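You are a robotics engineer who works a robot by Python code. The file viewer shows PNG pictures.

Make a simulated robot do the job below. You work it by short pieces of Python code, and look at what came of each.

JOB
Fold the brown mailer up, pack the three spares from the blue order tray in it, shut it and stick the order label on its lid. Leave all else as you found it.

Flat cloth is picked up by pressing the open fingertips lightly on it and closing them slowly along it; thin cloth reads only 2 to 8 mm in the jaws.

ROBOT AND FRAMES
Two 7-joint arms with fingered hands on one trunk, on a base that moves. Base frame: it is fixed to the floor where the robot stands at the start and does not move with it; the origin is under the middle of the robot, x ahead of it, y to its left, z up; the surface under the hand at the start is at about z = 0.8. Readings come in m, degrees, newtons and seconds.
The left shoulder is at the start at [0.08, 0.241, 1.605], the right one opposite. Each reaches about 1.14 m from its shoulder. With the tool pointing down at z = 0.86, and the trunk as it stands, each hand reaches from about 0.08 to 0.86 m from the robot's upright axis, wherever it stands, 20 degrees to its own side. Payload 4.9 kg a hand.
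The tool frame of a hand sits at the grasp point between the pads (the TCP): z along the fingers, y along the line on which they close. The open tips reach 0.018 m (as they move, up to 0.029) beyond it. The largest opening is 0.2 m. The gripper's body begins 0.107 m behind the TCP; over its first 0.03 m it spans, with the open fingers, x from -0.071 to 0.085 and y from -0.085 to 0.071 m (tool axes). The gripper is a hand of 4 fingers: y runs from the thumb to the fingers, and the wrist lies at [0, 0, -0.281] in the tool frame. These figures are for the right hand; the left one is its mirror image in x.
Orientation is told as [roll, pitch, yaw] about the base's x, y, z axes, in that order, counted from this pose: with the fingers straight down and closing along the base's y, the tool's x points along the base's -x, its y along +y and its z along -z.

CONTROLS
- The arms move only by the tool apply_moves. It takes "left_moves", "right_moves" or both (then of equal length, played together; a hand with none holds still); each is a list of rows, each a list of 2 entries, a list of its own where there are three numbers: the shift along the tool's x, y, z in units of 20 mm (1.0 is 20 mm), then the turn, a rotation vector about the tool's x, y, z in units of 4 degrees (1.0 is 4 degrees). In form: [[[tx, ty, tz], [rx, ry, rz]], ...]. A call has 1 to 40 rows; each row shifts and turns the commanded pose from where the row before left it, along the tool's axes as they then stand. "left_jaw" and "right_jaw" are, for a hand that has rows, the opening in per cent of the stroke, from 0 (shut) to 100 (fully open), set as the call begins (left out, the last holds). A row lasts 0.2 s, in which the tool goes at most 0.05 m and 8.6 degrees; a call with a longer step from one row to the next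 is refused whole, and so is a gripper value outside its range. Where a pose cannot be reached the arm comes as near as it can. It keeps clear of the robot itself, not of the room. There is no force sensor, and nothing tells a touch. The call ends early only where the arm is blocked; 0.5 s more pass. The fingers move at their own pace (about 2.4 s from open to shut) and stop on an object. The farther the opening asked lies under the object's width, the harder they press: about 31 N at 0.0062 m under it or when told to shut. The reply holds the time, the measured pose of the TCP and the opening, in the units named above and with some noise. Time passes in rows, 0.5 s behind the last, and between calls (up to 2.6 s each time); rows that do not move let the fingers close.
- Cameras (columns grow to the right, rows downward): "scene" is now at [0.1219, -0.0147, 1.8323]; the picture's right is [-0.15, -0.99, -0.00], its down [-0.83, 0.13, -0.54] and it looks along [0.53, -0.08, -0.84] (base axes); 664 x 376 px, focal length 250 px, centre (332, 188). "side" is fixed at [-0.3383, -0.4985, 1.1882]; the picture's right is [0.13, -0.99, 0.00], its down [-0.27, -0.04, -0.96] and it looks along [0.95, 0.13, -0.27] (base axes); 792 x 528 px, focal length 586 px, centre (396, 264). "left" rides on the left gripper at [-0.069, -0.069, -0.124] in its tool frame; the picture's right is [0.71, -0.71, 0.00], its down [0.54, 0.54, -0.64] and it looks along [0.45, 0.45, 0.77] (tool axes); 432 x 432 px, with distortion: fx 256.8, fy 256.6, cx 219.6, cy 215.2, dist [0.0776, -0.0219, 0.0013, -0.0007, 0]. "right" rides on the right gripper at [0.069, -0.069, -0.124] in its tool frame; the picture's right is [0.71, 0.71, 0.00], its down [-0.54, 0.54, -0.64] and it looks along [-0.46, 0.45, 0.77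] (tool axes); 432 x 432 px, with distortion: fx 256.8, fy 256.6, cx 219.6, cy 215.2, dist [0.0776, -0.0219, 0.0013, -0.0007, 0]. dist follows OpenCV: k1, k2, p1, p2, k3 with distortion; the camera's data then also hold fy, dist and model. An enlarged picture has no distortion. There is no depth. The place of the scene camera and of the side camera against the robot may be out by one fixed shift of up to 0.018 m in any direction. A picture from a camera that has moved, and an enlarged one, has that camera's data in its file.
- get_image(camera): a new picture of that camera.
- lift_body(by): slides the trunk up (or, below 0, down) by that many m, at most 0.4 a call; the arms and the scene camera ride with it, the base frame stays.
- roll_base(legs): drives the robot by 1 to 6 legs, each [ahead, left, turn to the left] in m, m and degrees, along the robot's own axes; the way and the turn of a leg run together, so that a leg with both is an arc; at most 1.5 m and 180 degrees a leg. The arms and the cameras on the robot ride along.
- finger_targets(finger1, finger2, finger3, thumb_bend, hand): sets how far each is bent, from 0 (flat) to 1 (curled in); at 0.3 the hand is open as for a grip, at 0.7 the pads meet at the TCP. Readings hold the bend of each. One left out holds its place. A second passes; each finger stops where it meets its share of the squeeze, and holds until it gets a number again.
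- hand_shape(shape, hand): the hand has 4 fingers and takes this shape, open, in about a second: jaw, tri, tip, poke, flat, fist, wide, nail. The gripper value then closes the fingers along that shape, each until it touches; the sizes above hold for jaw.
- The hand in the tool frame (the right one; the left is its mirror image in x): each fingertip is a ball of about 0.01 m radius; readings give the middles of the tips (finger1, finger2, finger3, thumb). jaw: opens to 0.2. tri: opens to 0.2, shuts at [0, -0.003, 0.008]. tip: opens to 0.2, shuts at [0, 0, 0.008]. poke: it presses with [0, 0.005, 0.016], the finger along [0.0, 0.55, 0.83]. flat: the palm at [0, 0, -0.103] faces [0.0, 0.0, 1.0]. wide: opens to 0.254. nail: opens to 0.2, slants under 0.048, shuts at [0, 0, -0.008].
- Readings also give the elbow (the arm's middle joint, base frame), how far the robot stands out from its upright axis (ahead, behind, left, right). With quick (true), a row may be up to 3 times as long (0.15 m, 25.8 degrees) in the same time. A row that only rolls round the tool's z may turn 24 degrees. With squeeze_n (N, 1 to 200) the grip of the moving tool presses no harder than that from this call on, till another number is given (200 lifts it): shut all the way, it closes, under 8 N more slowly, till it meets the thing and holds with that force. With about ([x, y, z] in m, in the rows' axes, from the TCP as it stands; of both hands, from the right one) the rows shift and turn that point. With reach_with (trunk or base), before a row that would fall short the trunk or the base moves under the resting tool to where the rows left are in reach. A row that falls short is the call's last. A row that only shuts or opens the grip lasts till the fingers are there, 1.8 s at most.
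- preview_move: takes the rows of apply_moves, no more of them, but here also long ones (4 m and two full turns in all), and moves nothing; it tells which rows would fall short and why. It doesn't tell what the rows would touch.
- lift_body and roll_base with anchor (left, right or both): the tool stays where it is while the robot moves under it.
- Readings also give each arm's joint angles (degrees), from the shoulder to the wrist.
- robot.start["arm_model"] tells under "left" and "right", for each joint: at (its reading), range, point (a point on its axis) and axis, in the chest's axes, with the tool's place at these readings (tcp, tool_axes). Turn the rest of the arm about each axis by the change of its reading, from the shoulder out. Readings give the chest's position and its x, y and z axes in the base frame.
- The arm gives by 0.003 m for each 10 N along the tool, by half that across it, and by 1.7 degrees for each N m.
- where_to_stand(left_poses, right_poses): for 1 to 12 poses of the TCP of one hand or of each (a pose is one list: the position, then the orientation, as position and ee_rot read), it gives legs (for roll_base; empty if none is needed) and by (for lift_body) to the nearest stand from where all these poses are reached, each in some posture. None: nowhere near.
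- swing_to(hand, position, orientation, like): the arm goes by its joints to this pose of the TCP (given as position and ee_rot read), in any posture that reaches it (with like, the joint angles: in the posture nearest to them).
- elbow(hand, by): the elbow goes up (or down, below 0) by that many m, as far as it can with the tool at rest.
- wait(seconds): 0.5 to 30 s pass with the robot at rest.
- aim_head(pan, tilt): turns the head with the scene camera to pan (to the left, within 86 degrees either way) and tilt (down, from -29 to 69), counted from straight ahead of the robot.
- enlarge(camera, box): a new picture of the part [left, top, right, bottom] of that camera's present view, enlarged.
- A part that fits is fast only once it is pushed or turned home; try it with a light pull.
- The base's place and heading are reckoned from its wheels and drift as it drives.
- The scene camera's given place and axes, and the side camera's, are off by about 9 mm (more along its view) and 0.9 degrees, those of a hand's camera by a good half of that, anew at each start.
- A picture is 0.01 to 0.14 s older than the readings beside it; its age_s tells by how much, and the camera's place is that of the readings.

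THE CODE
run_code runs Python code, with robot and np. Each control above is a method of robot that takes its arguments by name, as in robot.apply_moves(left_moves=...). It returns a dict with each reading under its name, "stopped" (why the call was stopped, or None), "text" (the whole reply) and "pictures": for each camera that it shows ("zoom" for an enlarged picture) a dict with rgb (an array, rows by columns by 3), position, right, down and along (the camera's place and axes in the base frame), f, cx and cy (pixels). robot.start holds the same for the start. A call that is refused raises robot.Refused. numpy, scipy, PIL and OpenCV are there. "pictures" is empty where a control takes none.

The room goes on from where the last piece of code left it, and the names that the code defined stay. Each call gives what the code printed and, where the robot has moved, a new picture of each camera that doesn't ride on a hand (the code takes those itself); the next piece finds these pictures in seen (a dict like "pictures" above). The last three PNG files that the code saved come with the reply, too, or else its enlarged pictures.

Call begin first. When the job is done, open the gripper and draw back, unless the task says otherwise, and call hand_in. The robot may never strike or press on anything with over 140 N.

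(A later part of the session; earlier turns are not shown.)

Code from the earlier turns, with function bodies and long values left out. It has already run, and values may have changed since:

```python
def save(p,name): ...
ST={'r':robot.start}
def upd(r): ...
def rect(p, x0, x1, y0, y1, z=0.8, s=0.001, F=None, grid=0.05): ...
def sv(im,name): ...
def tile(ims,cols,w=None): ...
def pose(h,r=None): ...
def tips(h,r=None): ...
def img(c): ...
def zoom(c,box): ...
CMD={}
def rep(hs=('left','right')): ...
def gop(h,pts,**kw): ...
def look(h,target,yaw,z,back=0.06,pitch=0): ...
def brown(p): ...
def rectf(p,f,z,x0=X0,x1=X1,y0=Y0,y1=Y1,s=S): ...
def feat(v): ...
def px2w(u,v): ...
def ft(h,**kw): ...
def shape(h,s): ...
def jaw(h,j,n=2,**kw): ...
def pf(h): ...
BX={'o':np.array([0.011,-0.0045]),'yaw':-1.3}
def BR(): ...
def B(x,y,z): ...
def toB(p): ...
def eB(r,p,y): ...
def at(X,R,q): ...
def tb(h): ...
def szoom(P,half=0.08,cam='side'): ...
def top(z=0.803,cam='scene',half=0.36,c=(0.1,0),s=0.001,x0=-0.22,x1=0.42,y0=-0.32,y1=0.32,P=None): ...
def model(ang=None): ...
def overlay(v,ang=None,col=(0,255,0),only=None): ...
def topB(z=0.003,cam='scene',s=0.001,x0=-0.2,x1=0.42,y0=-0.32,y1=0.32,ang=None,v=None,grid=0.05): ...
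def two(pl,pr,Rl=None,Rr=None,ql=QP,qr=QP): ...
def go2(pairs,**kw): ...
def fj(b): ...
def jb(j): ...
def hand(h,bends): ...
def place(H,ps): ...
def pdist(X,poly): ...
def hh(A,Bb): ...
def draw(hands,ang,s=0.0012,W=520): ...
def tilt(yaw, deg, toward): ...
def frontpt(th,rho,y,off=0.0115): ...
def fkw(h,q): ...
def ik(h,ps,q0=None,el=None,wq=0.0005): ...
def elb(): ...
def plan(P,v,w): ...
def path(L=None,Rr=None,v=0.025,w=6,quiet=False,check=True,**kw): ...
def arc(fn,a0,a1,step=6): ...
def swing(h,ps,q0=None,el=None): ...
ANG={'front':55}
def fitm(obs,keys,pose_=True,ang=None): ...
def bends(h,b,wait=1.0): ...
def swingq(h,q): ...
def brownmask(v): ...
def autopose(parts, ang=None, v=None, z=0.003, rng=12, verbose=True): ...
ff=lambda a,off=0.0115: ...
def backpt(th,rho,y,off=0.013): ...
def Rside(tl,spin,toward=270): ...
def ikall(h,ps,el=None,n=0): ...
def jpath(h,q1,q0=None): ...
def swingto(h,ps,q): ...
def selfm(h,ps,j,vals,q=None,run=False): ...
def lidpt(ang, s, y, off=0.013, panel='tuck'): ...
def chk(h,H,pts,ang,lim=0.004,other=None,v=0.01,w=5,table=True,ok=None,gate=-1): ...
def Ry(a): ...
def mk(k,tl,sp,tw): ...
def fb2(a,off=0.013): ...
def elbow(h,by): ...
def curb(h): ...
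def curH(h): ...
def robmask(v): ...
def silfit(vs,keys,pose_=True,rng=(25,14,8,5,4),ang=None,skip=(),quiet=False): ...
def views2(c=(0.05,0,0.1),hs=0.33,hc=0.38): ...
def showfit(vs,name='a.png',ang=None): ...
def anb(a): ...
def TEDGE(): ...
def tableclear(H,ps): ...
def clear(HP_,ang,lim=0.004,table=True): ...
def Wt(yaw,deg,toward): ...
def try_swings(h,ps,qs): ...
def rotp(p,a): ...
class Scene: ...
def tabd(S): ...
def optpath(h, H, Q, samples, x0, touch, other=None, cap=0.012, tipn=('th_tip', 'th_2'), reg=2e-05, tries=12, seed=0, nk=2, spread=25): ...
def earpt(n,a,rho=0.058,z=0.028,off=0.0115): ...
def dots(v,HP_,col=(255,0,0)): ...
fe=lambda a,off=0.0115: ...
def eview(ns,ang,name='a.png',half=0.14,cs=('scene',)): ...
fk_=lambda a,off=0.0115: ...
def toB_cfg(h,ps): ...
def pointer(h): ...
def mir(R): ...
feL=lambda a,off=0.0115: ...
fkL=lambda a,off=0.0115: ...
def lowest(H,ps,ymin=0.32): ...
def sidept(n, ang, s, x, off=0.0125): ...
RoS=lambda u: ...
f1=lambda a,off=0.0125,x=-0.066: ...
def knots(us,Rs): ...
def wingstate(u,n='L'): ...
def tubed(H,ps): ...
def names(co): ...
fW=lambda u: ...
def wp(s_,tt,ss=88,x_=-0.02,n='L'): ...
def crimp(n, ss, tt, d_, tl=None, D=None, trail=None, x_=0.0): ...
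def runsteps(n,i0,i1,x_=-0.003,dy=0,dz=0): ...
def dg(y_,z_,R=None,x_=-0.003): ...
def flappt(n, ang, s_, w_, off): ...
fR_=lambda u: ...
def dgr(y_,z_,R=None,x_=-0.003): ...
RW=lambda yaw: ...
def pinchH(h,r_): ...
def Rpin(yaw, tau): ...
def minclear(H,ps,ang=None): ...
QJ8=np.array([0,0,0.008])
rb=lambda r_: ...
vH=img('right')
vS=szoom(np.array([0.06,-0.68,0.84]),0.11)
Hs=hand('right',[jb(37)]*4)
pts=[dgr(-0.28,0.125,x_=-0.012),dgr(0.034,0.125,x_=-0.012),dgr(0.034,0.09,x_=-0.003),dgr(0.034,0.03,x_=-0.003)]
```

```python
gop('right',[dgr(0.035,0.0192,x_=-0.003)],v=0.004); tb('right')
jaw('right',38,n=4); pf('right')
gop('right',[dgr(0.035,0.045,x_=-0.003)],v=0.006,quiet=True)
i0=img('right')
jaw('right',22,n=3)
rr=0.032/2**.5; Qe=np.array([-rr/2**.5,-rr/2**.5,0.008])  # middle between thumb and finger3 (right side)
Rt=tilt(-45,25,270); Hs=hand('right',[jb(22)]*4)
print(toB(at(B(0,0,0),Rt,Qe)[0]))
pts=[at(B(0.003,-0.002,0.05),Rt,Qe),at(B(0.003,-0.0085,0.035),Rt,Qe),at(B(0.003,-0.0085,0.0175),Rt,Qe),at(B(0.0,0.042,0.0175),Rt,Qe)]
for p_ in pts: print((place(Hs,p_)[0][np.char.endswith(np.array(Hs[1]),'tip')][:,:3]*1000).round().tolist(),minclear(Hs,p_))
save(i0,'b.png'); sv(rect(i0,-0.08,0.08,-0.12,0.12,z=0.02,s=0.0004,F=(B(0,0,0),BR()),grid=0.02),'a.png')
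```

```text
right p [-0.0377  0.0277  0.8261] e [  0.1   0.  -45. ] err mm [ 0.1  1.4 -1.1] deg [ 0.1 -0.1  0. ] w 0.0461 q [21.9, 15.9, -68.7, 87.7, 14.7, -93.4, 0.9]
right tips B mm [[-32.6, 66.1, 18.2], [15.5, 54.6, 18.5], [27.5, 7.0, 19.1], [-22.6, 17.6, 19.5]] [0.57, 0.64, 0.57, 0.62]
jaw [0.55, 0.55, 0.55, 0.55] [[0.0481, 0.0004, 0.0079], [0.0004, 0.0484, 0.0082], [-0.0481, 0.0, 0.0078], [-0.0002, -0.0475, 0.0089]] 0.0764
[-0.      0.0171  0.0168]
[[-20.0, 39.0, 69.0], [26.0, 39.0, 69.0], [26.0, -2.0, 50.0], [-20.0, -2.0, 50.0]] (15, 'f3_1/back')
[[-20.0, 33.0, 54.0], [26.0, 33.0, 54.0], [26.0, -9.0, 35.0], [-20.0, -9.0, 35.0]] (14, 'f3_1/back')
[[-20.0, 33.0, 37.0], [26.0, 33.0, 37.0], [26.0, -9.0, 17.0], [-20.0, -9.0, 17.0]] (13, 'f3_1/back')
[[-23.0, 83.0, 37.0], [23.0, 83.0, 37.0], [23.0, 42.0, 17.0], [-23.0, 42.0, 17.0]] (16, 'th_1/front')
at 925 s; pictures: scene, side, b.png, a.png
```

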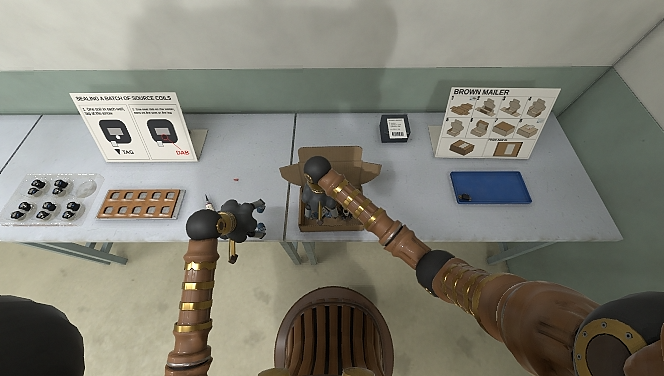

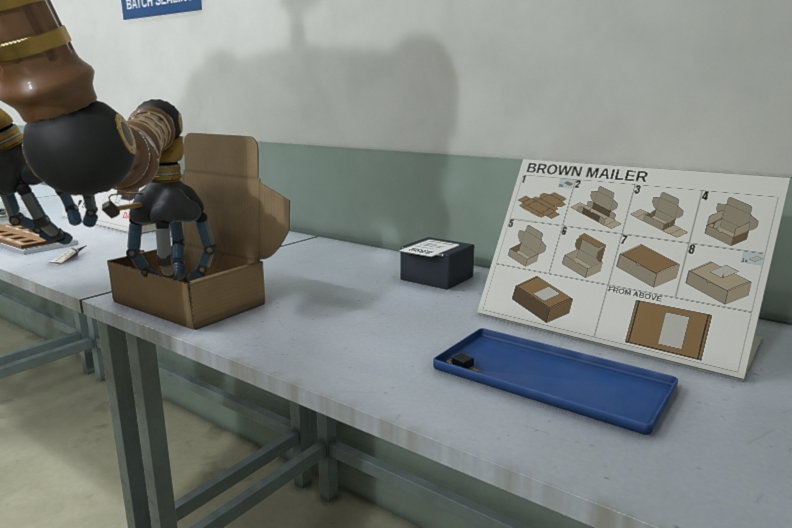

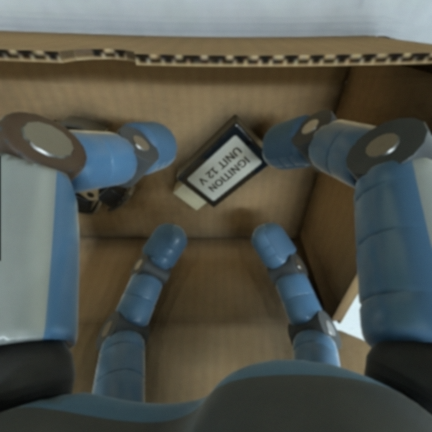

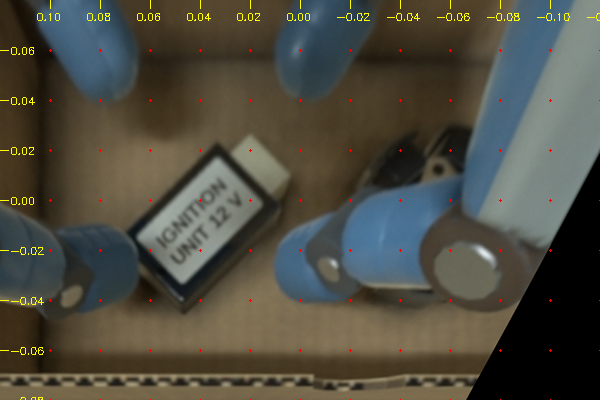

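```python
jaw('right',14,n=2)
rr=0.024/2**.5; Qe=np.array([-rr/2**.5,-rr/2**.5,0.008]); Rt=tilt(-45,28,270); Hs=hand('right',[jb(14)]*4)
pts=[at(B(-0.009,-0.002,0.05),Rt,Qe),at(B(-0.011,-0.009,0.035),Rt,Qe),at(B(-0.011,-0.009,0.0175),Rt,Qe)]
pts2=[at(B(-0.011,0.040,0.0175),Rt,Qe)]
chk('right',Hs,pts+pts2,ANG,lim=0.008,other=curH('left'),ok=())
gop('right',pts,v=0.008,w=4); tb('right')
gop('right',pts2,v=0.005); tb('right')
pts=[at(B(-0.009,0.03,0.02),Rt,Qe),at(B(-0.005,0.02,0.06),Rt,Qe),dgr(0.0,0.12,x_=-0.008),dgr(-0.15,0.13,x_=-0.015),at(np.array([0.0,-0.45,0.92]),RW(-45),QJ8)]
chk('right',Hs,pts,ANG,lim=0.008,other=curH('left'),ok=())
gop('right',pts,v=0.02); elb()
vs=views2(); silfit(vs,['lid','fR']); v=szoom(B(0,0,0.02),0.16,'scene'); sv(tile([v,rect(v,-0.08,0.08,-0.12,0.12,z=0.02,s=0.0004,F=(B(0,0,0),BR()),grid=0.02)],2),'a.png')
```

```text
chk {'f3_2/floor': 7, 'f3_tip/floor': 4, 'th_2/floor': 7, 'th_tip/floor': 4, 'f3_tip/table': 7, 'th_tip/table': 7} (140, 'palm', 'f2_1')
right p [-0.0435 -0.0044  0.833 ] e [ 20.4  18.9 -41.2] err mm [2.3 2.  0.5] deg [-0.5 -0.2  0.3] w 0.0273 q [44.1, -2.5, -57.3, 94.4, 25.0, -87.0, -33.3]
right tips B mm [[-24.8, 22.4, 33.2], [7.6, 22.3, 33.4], [8.5, -5.3, 18.8], [-25.6, -6.5, 17.4]] [0.65, 0.65, 0.65, 0.65]
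right p [-0.0459  0.0448  0.8318] e [ 20.6  19.1 -41.3] err mm [-0.1  2.2 -0.7] deg [-0.2 -0.2  0.2] w 0.0268 q [39.3, 0.6, -61.2, 92.6, 26.5, -82.9, -25.3]
right tips B mm [[-27.2, 71.7, 32.1], [5.3, 71.5, 32.3], [6.3, 42.4, 15.7], [-28.0, 42.8, 16.1]] [0.65, 0.65, 0.64, 0.65]
chk {'f3_tip/floor': 6, 'th_tip/floor': 6} (165, 'f1_0', 'f2_1')
right p [ 0.0005 -0.4483  0.9271] e [ -0.1   0.4 -45.2] err mm [ 0.5  1.7 -0.9] deg [ 0.2  0.4 -0.2] w 0.0275 q [69.9, 15.5, -57.6, 99.6, 13.8, -107.7, -54.9]
left elbow W [-0.633  0.289  1.136]
right elbow W [-0.398 -0.364  1.127]
fit o [-0.0352 -0.0089] yaw -0.07 {'front': 88, 'back': 88.1, 'lid': -3.3, 'fR': -2.4, 'eFR': 90, 'eBR': 90, 'eFL': 90, 'eBL': 90, 'sL': 90, 'tL': 90, 'iL': 90, 'sR': 90, 'tR': 90, 'iR': 90, 'fL': -1.5, 'tuck': -0.0} n 265 med px 0.5
at 939 s; pictures: scene, side, a.png
```

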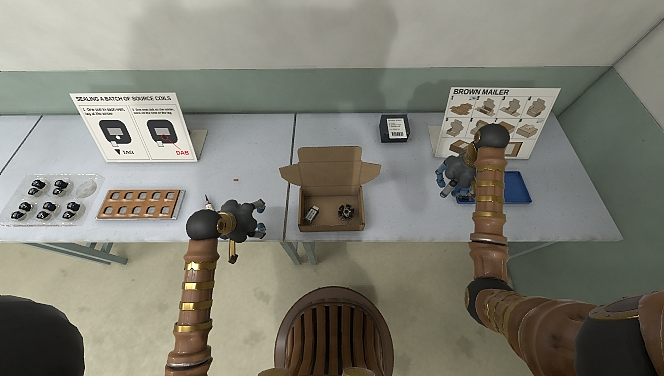

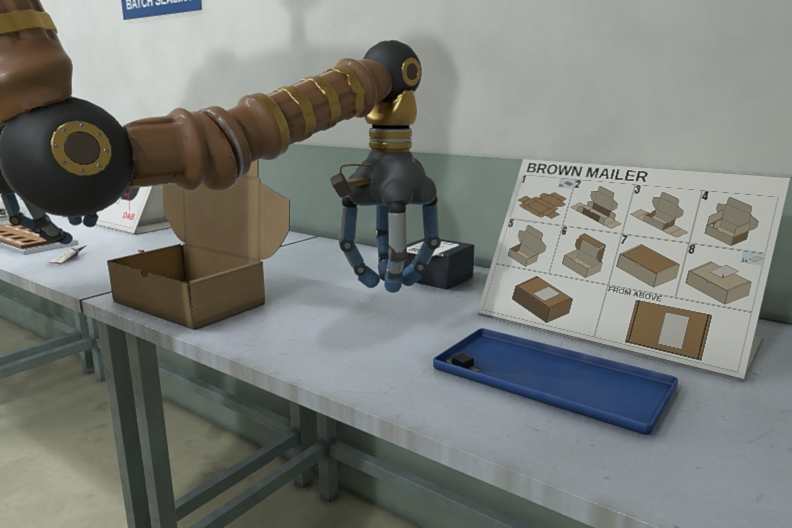

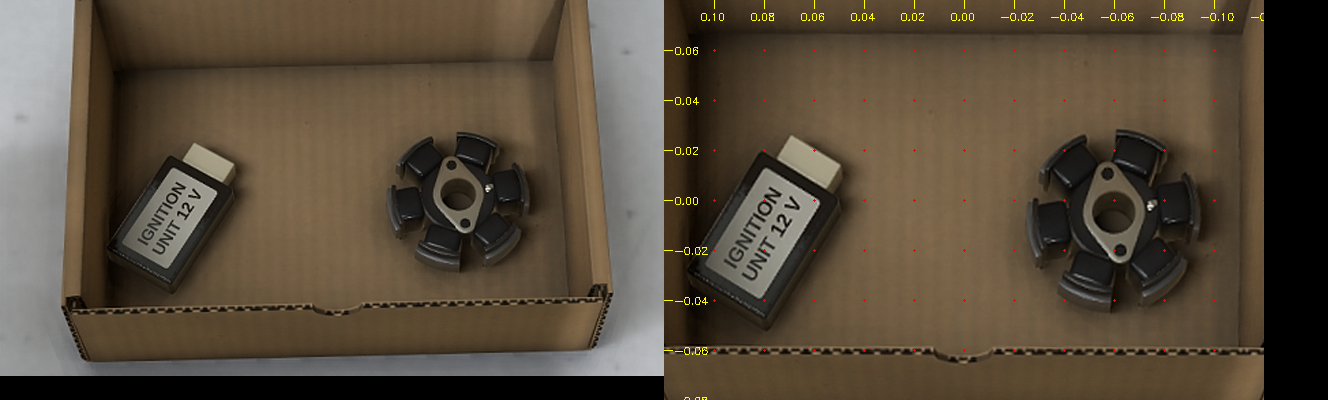

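```python
gop('right',[at(np.array([0.0,-0.52,0.90]),RW(-15),QJ8)],quiet=True)
shape('right','tip'); jaw('right',22,n=8,squeeze_n=8); pf('right')
gop('right',[at(np.array([0.012,-0.567,0.86]),RW(-15),QJ8)],v=0.012); print(tips('right').round(4))
vH=img('right'); vS=szoom(np.array([0.014,-0.567,0.83]),0.07); vZ=zoom('right',[140,120,300,280])
sv(tile([vS,rect(vZ,-0.03,0.06,-0.615,-0.52,z=0.817,s=0.00017,grid=0.01)],2),'a.png'); save(vH,'b.png')
```

```text
tip [0.0, 0.61, 0.0, 0.61] [[0.1434, -0.0002, -0.0105], [0.0001, 0.0322, 0.0084], [-0.1459, 0.0, -0.0133], [-0.0004, -0.032, 0.0083]] 0.0439
right p [ 0.013  -0.5638  0.8662] e [  0.1   0.1 -15.2] err mm [ 1.   3.2 -1.8] deg [ 0.1  0.1 -0.2] w 0.0439 q [73.4, 25.6, -60.1, 81.5, 22.1, -94.6, -89.9]
[[-0.1254 -0.5264  0.8769]
 [ 0.0213 -0.5327  0.8579]
 [ 0.1538 -0.6021  0.8792]
 [ 0.005  -0.5948  0.8578]]
at 947 s; pictures: scene, side, a.png, b.png
```

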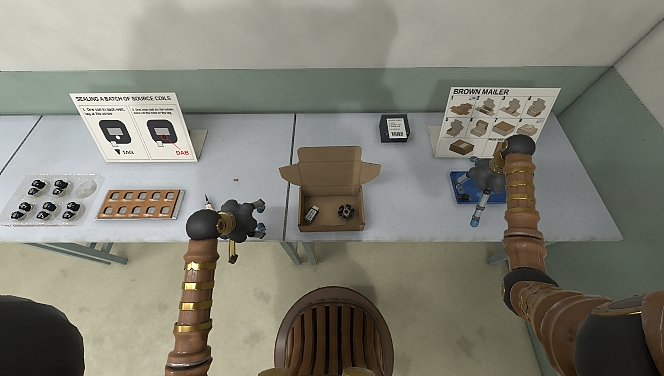

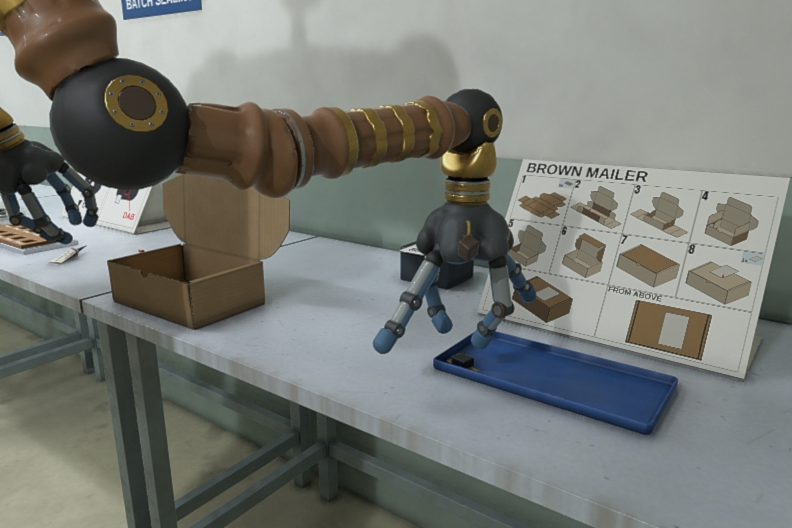

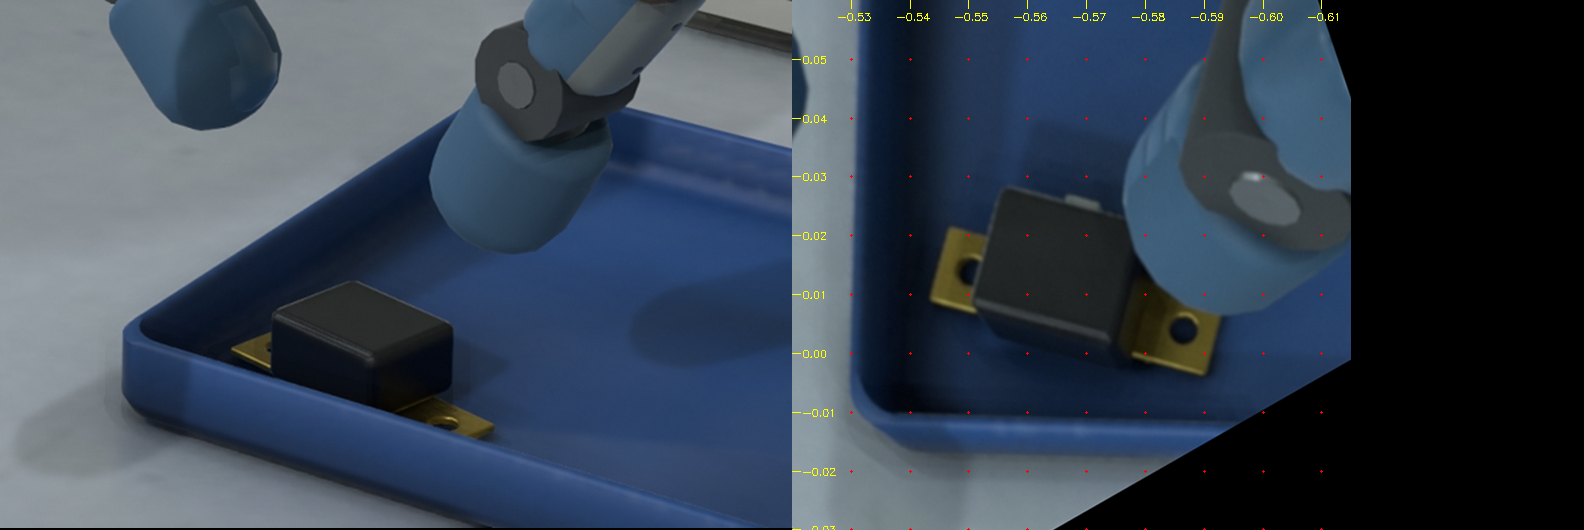

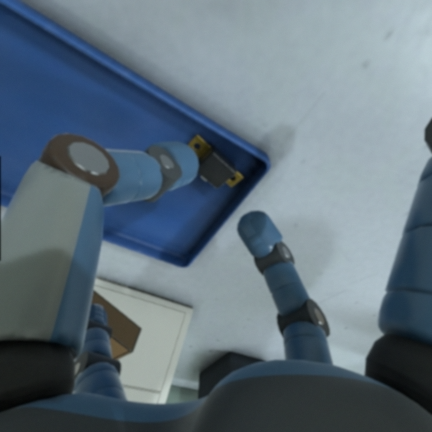

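```python
jaw('right',17,n=2)
def servo(h,X,R,Q,v=0.004,n=2,zfix=False):
    X=np.array(X,float); tgt=at(X,R,Q)[0]
    for i in range(n):
        e=np.mean([pose(h)[0]],0)-CMD[h][0]
        if i>0 and zfix: e[2]=e0[2]
        if i==0: e0=e.copy()
        gop(h,[(tgt-e,R)],v=v,quiet=True)
    print('servo err',((pose(h)[0]-tgt)*1000).round(1))
servo('right',[0.015,-0.5707,0.832],RW(-14),QJ8,v=0.008)
servo('right',[0.015,-0.5707,0.8178],RW(-14),QJ8,v=0.003,n=1); print(tips('right').round(4))
i0=szoom(np.array([0.014,-0.567,0.83]),0.07); j0=img('right')
jaw('right',0,n=6,squeeze_n=7); pf('right'); print(tips('right').round(4))
p_,R_=CMD['right']; gop('right',[(p_+[0.002,-0.002,0.012],R_)],v=0.003); pf('right')
sv(tile([i0,szoom(np.array([0.014,-0.567,0.83]),0.07)],2),'a.png'); sv(tile([j0,img('right')],2),'b.png')
```

```text
servo err [-0.5  0.7 -0.5]
servo err [ 0.5 -0.3  0.2]
[[-0.125  -0.5354  0.8399]
 [ 0.0226 -0.546   0.818 ]
 [ 0.1569 -0.6068  0.8393]
 [ 0.009  -0.5974  0.8177]]
tip [0.26, 0.66, 0.21, 0.65] [[0.1159, 0.0008, 0.0062], [-0.0001, 0.0201, 0.0074], [-0.1231, -0.0005, 0.0026], [0.0007, -0.0211, 0.0084]] 0.0219
[[-0.096  -0.542   0.8188]
 [ 0.0211 -0.5518  0.8186]
 [ 0.1353 -0.6019  0.8245]
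 [ 0.0103 -0.5915  0.8176]]
right p [ 0.0173 -0.5746  0.8376] e [  0.3  -0.2 -14.2] err mm [ 0.3  1.6 -1.5] deg [ 0.2 -0.3 -0.2] w 0.0219 q [71.6, 26.6, -59.4, 75.7, 22.8, -89.7, -91.9]
tip [0.26, 0.66, 0.26, 0.65] [[0.1159, 0.0008, 0.0062], [-0.0001, 0.0201, 0.0074], [-0.1152, -0.0001, 0.0064], [0.0007, -0.0211, 0.0084]] 0.0219
at 955 s; pictures: scene, side, a.png, b.png
```

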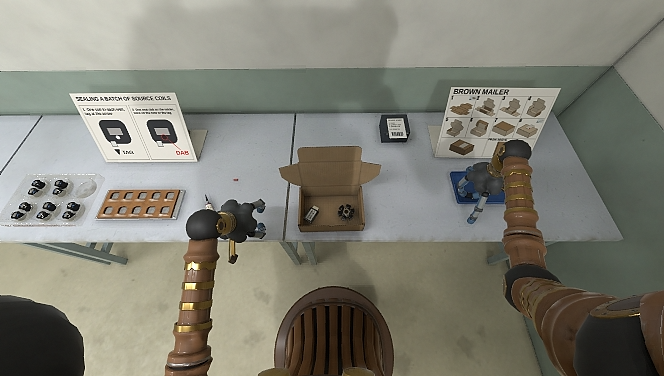

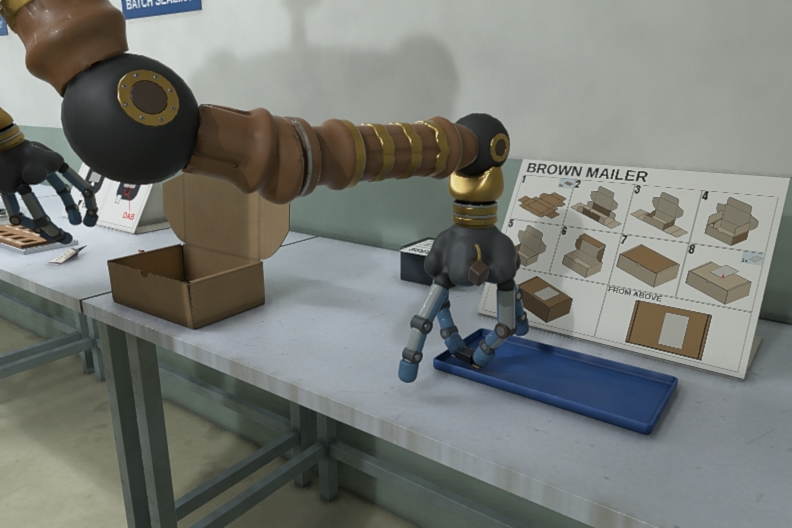

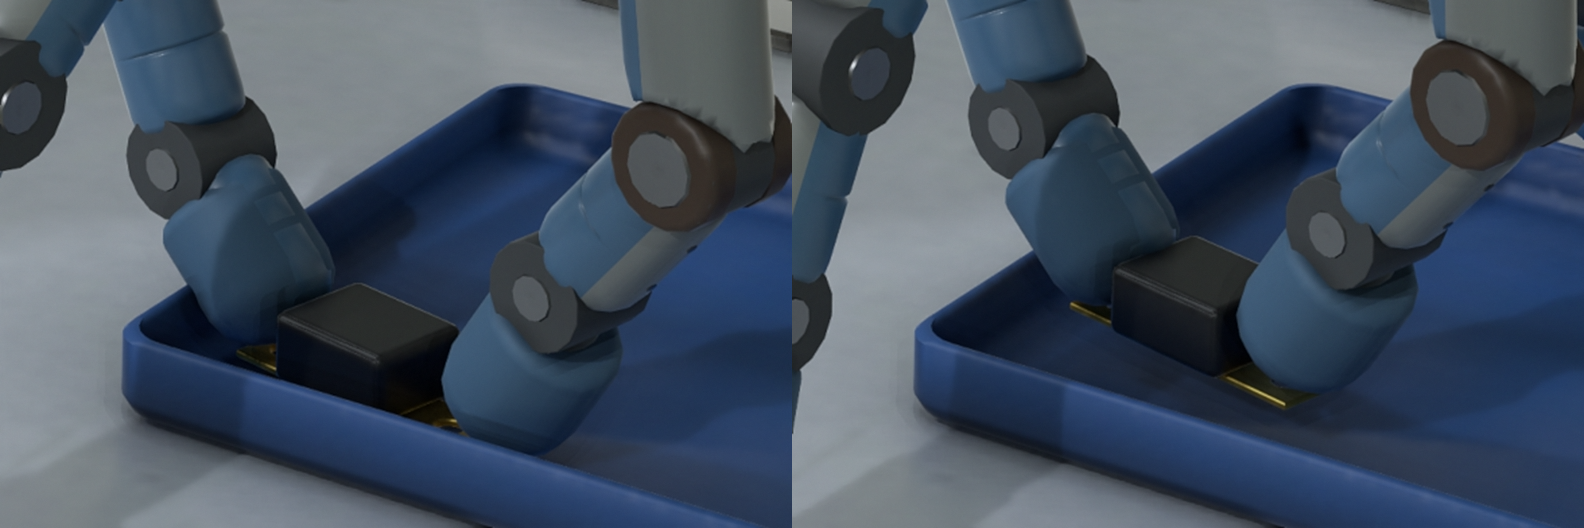

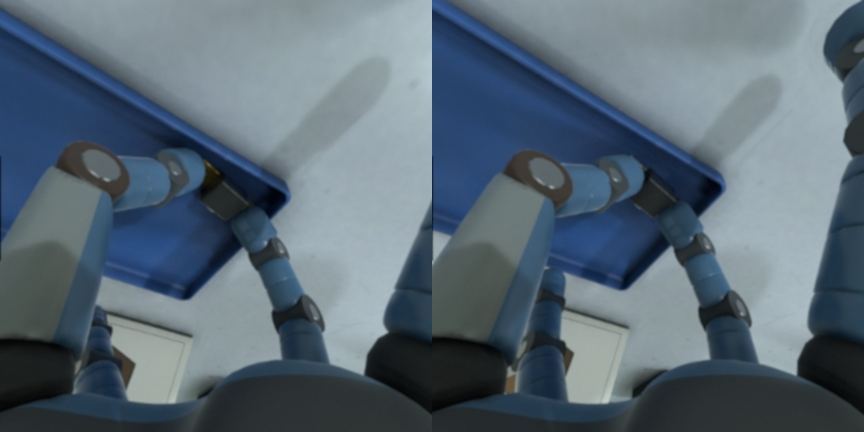

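```python
p_,R_=CMD['right']; gop('right',[(np.array([0.055,-0.62,p_[2]+0.003]),R_)],v=0.006,quiet=True)
ft('right',finger1=0.6,finger3=0.6); upd(robot.wait(seconds=1)); pf('right')
ft('right',finger1=0.68,finger3=0.68); upd(robot.wait(seconds=1)); pf('right')
sv(tile([szoom(np.array([0.055,-0.62,0.84]),0.07),img('right')],2),'a.png')
```

```text
fingers [0.34, 0.66, 0.33, 0.65] [[0.0995, 0.0001, 0.0109], [-0.0002, 0.0203, 0.0094], [-0.1004, 0.0, 0.0122], [-0.0003, -0.0197, 0.0083]] 0.0874
fingers [0.39, 0.66, 0.39, 0.65] [[0.085, 0.0002, 0.0141], [-0.0002, 0.0203, 0.0094], [-0.0863, 0.0009, 0.0143], [-0.0003, -0.0197, 0.0083]] 0.0725
at 961 s; pictures: scene, side, a.png
```

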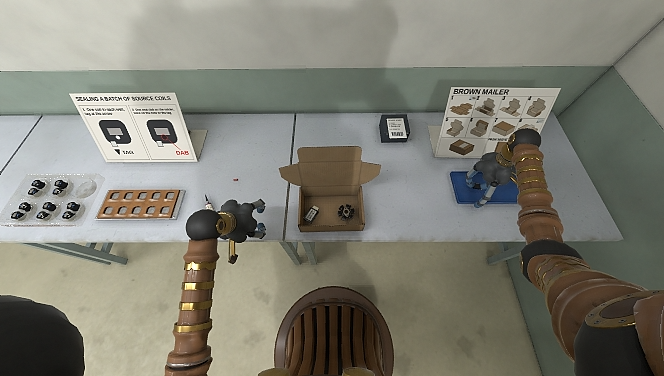

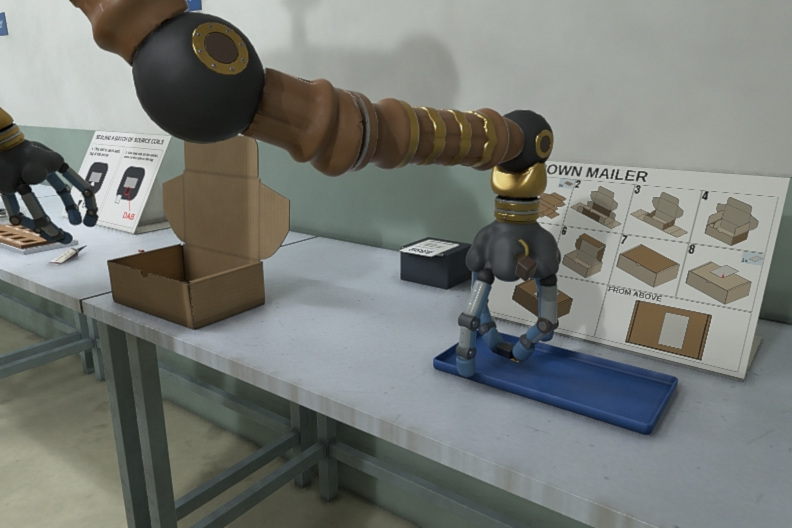

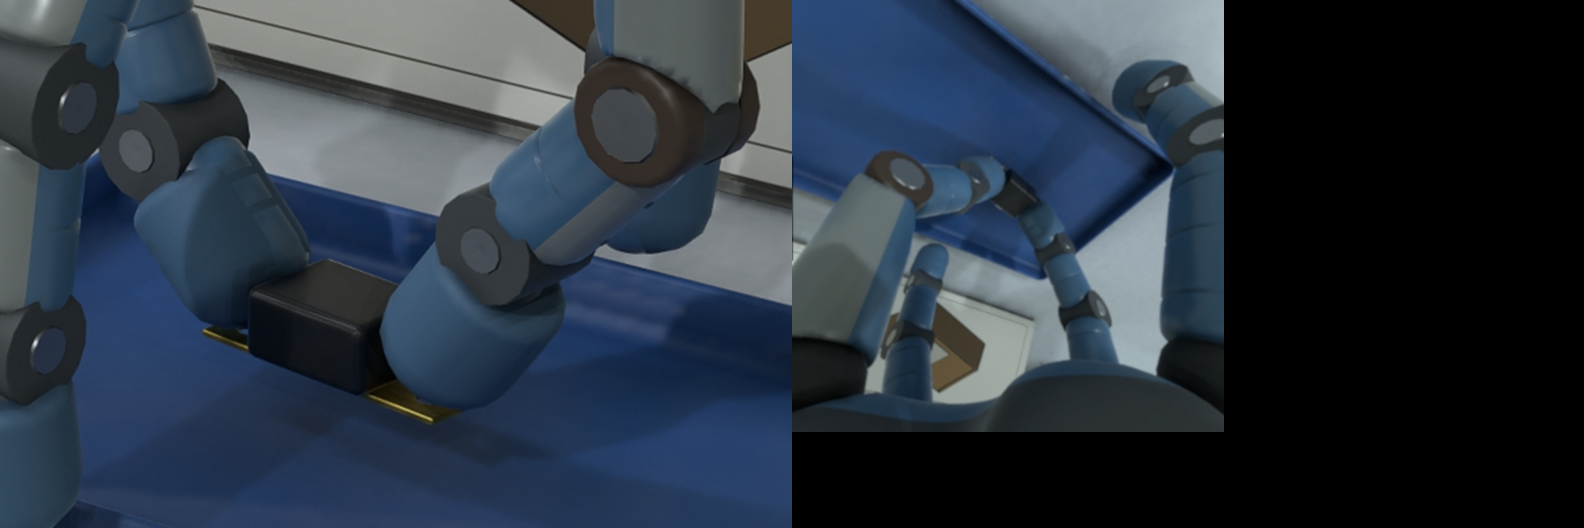

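```python
p_,R_=CMD['right']; gop('right',[(p_+[0,0,0.008],R_)],v=0.004,quiet=True)
for i in range(7):
    ft('right',finger1=0.62,finger3=0.62); upd(robot.wait(seconds=1)); pf('right')
    if min(ST['r']['right_bend'][0],ST['r']['right_bend'][2])>0.6: break
sv(tile([szoom(np.array([0.055,-0.62,0.84]),0.07),img('right')],2),'a.png')
```

```text
fingers [0.46, 0.66, 0.45, 0.65] [[0.0688, -0.0002, 0.0146], [-0.0002, 0.0203, 0.0094], [-0.0709, 0.0001, 0.0153], [-0.0003, -0.0197, 0.0083]] 0.057
fingers [0.51, 0.66, 0.5, 0.65] [[0.0541, -0.0009, 0.0137], [-0.0002, 0.0203, 0.0094], [-0.0558, 0.0005, 0.0149], [-0.0003, -0.0197, 0.0083]] 0.0431
fingers [0.57, 0.66, 0.56, 0.65] [[0.0418, -0.0006, 0.0114], [0.0, 0.0211, 0.0092], [-0.0425, 0.0001, 0.0124], [-0.0003, -0.0197, 0.0083]] 0.0313
fingers [0.6, 0.66, 0.6, 0.65] [[0.0334, 0.0005, 0.0083], [-0.0002, 0.0203, 0.0083], [-0.0331, -0.0003, 0.0093], [-0.0003, -0.0197, 0.0083]] 0.0238
fingers [0.62, 0.66, 0.62, 0.65] [[0.03, 0.0002, 0.008], [-0.0002, 0.0203, 0.0083], [-0.0302, -0.0001, 0.0075], [-0.0003, -0.0197, 0.0083]] 0.0215
at 972 s; pictures: scene, side, a.png
```

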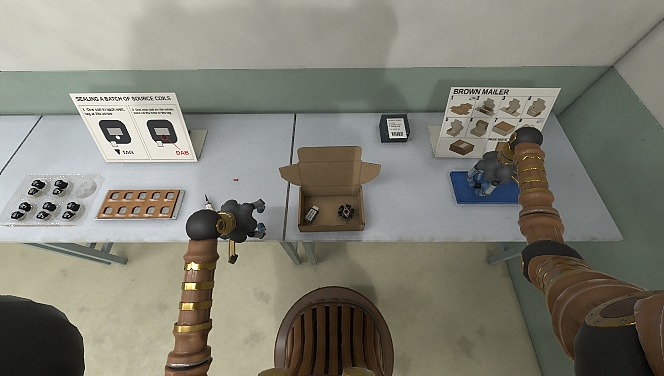

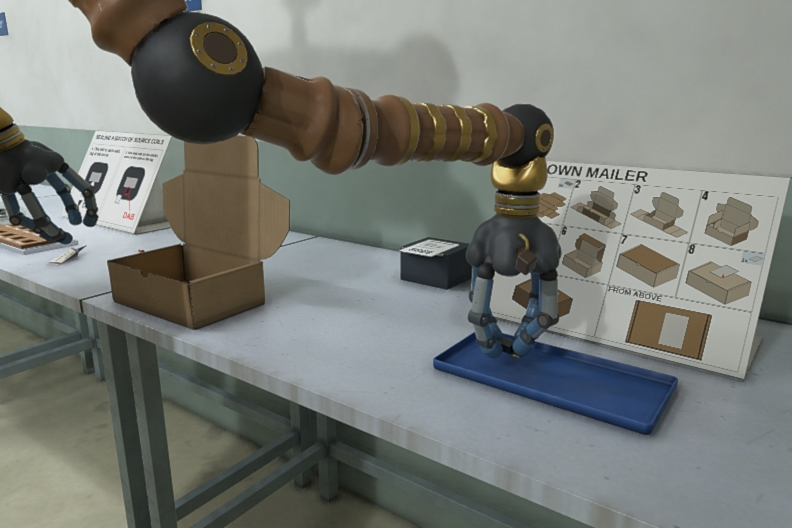

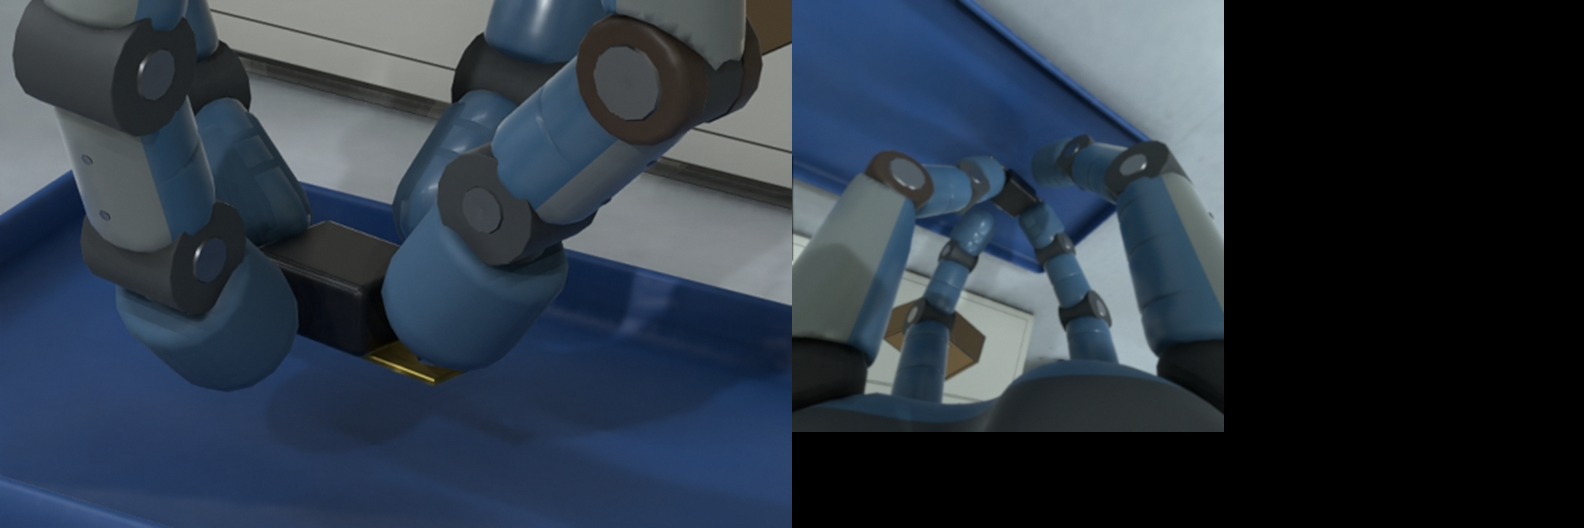

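```python
gop('right',[at(np.array([0.04,-0.60,0.90]),RW(-20),QJ8),at(np.array([0.0,-0.42,0.925]),RW(-45),QJ8)],v=0.02,w=5,quiet=True)
r=upd(robot.elbow(hand='right',by=-0.1)); rep(('right',)); elb(); pf('right')
RDr=tilt(-45,0,90); Hs=hand('right',[0.6]*4)
pts=[dgr(-0.28,0.125,x_=-0.01),dgr(0.009,0.125,x_=-0.008),dgr(0.009,0.09,x_=0.002),dgr(0.009,0.032,x_=0.003)]
chk('right',Hs,pts,ANG,lim=0.008,other=curH('left'),ok=())
gop('right',pts[:2],v=0.02); pf('right')
gop('right',pts[2:],v=0.012); tb('right')
servo('right',B(0.004,0.011,0.0165),RDr,QJ8,n=1); tb('right')
i0=img('right')
ft('right',finger2=0.6,thumb_bend=0.6); upd(robot.wait(seconds=1)); pf('right')
p_,R_=CMD['right']; gop('right',[(p_+[0,0,0.03],R_)],v=0.005)
sv(tile([i0,img('right')],2),'a.png')
```

```text
right p [ 0.0019 -0.4174  0.9312] e [ -0.1   0.  -44.8] err mm [ 1.9  2.6 -1.8] deg [-0.1  0.1  0.2] w 0.0214 q [54.1, 10.1, -40.1, 101.8, 6.9, -109.3, -58.3]
left elbow W [-0.633  0.289  1.136]
right elbow W [-0.393 -0.319  1.112]
fingers [0.62, 0.66, 0.62, 0.65] [[0.03, 0.0002, 0.008], [-0.0002, 0.0203, 0.0083], [-0.0302, -0.0001, 0.0075], [-0.0003, -0.0197, 0.0083]] 0.0214
chk {} (150, 'f1_1', 'f2_1')
right p [-0.0421  0.0004  0.9283] e [  0.2   0.  -44.9] err mm [ 1.1  0.3 -4.7] deg [ 0.1 -0.1  0.2] w 0.0214 q [22.1, 12.2, -60.5, 103.1, 11.3, -108.6, -4.5]
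fingers [0.62, 0.66, 0.62, 0.65] [[0.03, 0.0002, 0.008], [-0.0002, 0.0203, 0.0083], [-0.0302, -0.0001, 0.0075], [-0.0003, -0.0197, 0.0083]] 0.0214
right p [-0.0305  0.0031  0.8375] e [  0.1   0.  -44.9] err mm [ 1.7  3.1 -2.5] deg [ 0.1 -0.1  0.2] w 0.0214 q [20.4, 11.9, -59.8, 90.3, 10.4, -96.1, -6.1]
right tips B mm [[-16.4, 33.4, 29.5], [19.2, 26.3, 29.2], [26.0, -9.3, 30.0], [-9.0, -2.1, 29.2]] [0.62, 0.66, 0.62, 0.65]
servo err [ 0.  -2.8  2.7]
right tips B mm [[-17.1, 29.5, 19.2], [18.5, 22.5, 19.0], [25.4, -13.1, 19.7], [-9.6, -6.0, 18.8]] [0.62, 0.66, 0.62, 0.65]
fingers [0.62, 0.61, 0.62, 0.6] [[0.03, 0.0002, 0.008], [-0.0004, 0.0322, 0.0081], [-0.0302, -0.0001, 0.0075], [-0.0001, -0.0343, 0.0082]] 0.0309
right p [-0.0315  0.0009  0.8559] e [  0.3   0.  -44.9] err mm [ 1.4  1.9 -1.1] deg [ 0.2 -0.2  0.2] w 0.0308 q [22.6, 11.9, -61.7, 93.0, 10.6, -98.3, -5.9]
at 989 s; pictures: scene, side, a.png
```

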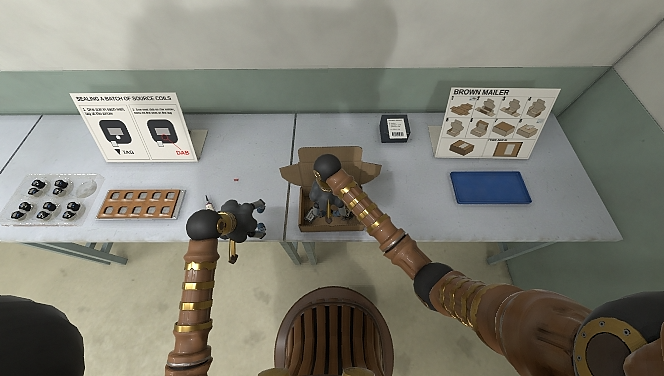

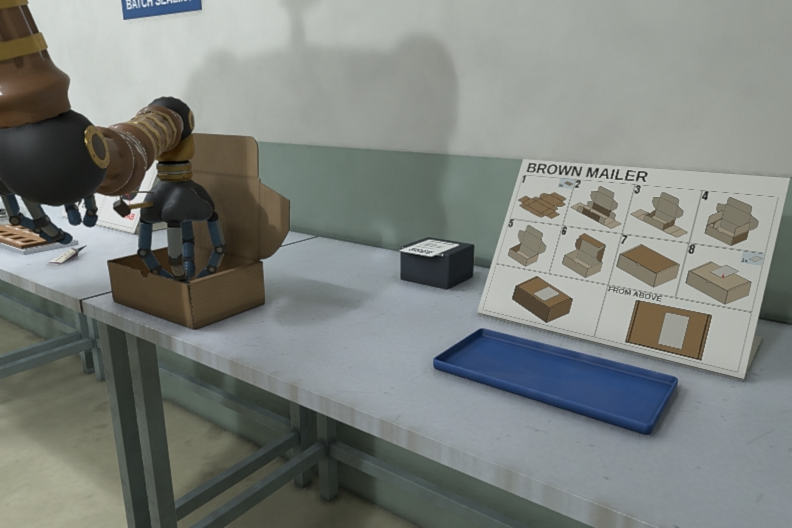

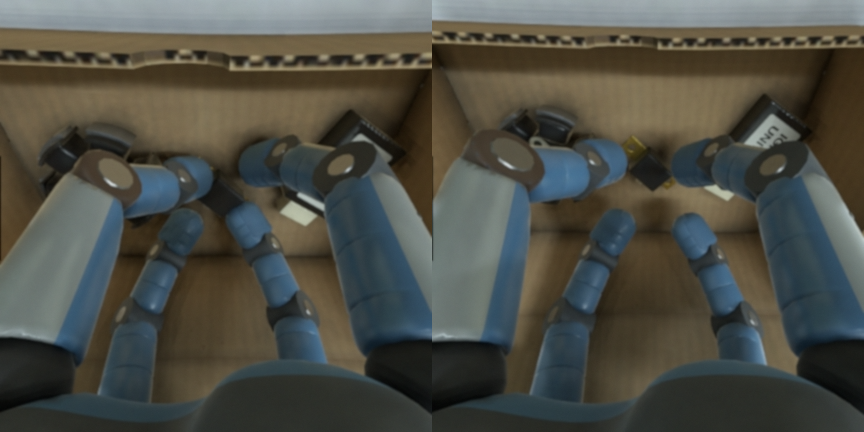

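```python
gop('right',[dgr(0.02,0.07,x_=-0.005)],v=0.01,quiet=True)
shape_r=jaw('right',5,n=6,squeeze_n=20); pf('right')
```

```text
tip [0.2, 0.68, 0.19, 0.68] [[0.1246, 0.0005, 0.002], [0.0001, 0.0154, 0.0075], [-0.1262, -0.0007, 0.0018], [0.0001, -0.0146, 0.0083]] 0.0092
at 994 s; pictures: scene, side
```

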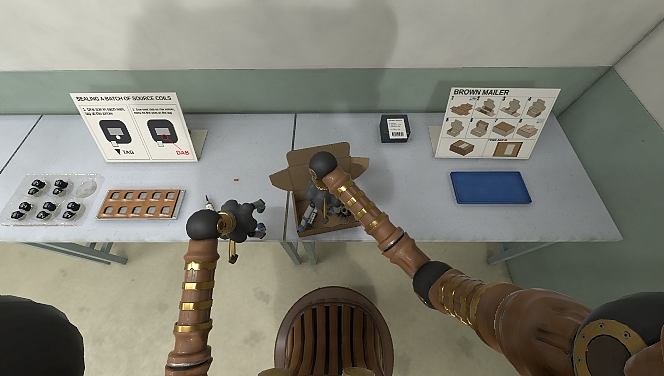

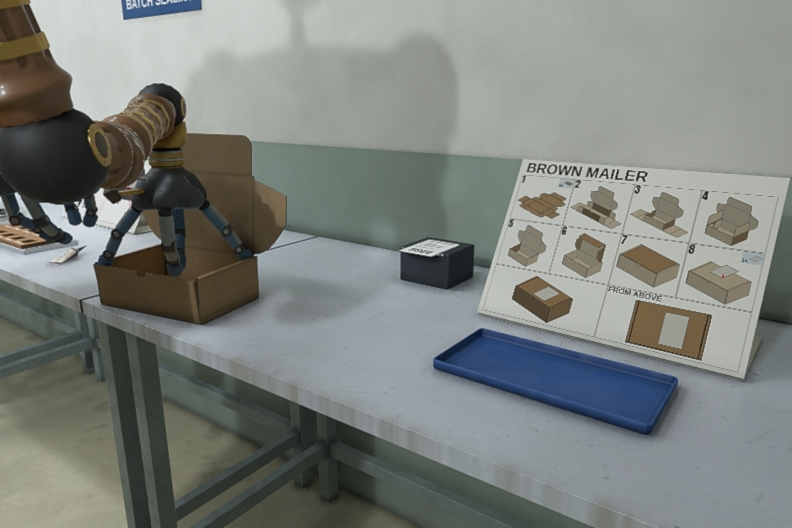

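```python
for i in range(3):
    ft('right',finger1=0.58,finger3=0.58); upd(robot.wait(seconds=0.7)); pf('right')
    if min(ST['r']['right_bend'][0],ST['r']['right_bend'][2])>0.55: break
p_,R_=CMD['right']
gop('right',[(p_+[-0.01,0,0.06],R_),(p_+[-0.05,-0.12,0.07],R_),(np.array([-0.02,-0.42,0.94]),R_)],v=0.015)
shape('right','jaw'); jaw('right',5,n=8,squeeze_n=20); pf('right')
vs=views2(); BX['yaw']=11; BX['o']=BX['o']+[-0.008,0.012]; silfit(vs,['lid','fR','fL','tuck'],rng=(35,25,14,8,5,4)); showfit(vs)
v=szoom(B(0,0,0.02),0.17,'scene'); sv(tile([v,rect(v,-0.08,0.08,-0.12,0.12,z=0.02,s=0.0004,F=(B(0,0,0),BR()),grid=0.02)],2),'b.png')
```

```text
fingers [0.21, 0.68, 0.19, 0.68] [[0.1198, 0.0001, 0.0058], [0.0001, 0.0154, 0.0075], [-0.1231, 0.0001, 0.0039], [0.0001, -0.0146, 0.0083]] 0.1061
fingers [0.41, 0.68, 0.4, 0.68] [[0.0789, 0.0003, 0.0177], [0.0001, 0.0154, 0.0075], [-0.08, 0.0001, 0.0185], [0.0001, -0.0146, 0.0083]] 0.0661
fingers [0.52, 0.68, 0.52, 0.68] [[0.0506, 0.0002, 0.0125], [0.0001, 0.0154, 0.0075], [-0.0522, 0.0006, 0.0134], [0.0001, -0.0146, 0.0083]] 0.0384
right p [-0.0176 -0.4166  0.9384] e [  0.1   0.1 -45.1] err mm [ 2.4  3.4 -1.6] deg [ 0.1 -0.  -0. ] w 0.0295 q [52.4, 7.5, -36.1, 105.1, 4.9, -111.1, -60.7]
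jaw [0.68, 0.68, 0.68, 0.68] [[0.0151, 0.0001, 0.008], [0.0003, 0.0151, 0.0071], [-0.0155, 0.0, 0.0077], [-0.0005, -0.0149, 0.0089]] 0.0098
fit o [-0.0373  0.0111] yaw 10.33 {'front': 88, 'back': 88.1, 'lid': -4.3, 'fR': -4.4, 'eFR': 90, 'eBR': 90, 'eFL': 90, 'eBL': 90, 'sL': 90, 'tL': 90, 'iL': 90, 'sR': 90, 'tR': 90, 'iR': 90, 'fL': -6.1, 'tuck': -2.6} n 265 med px 0.7
at 1014 s; pictures: scene, side, a.png, b.png
```

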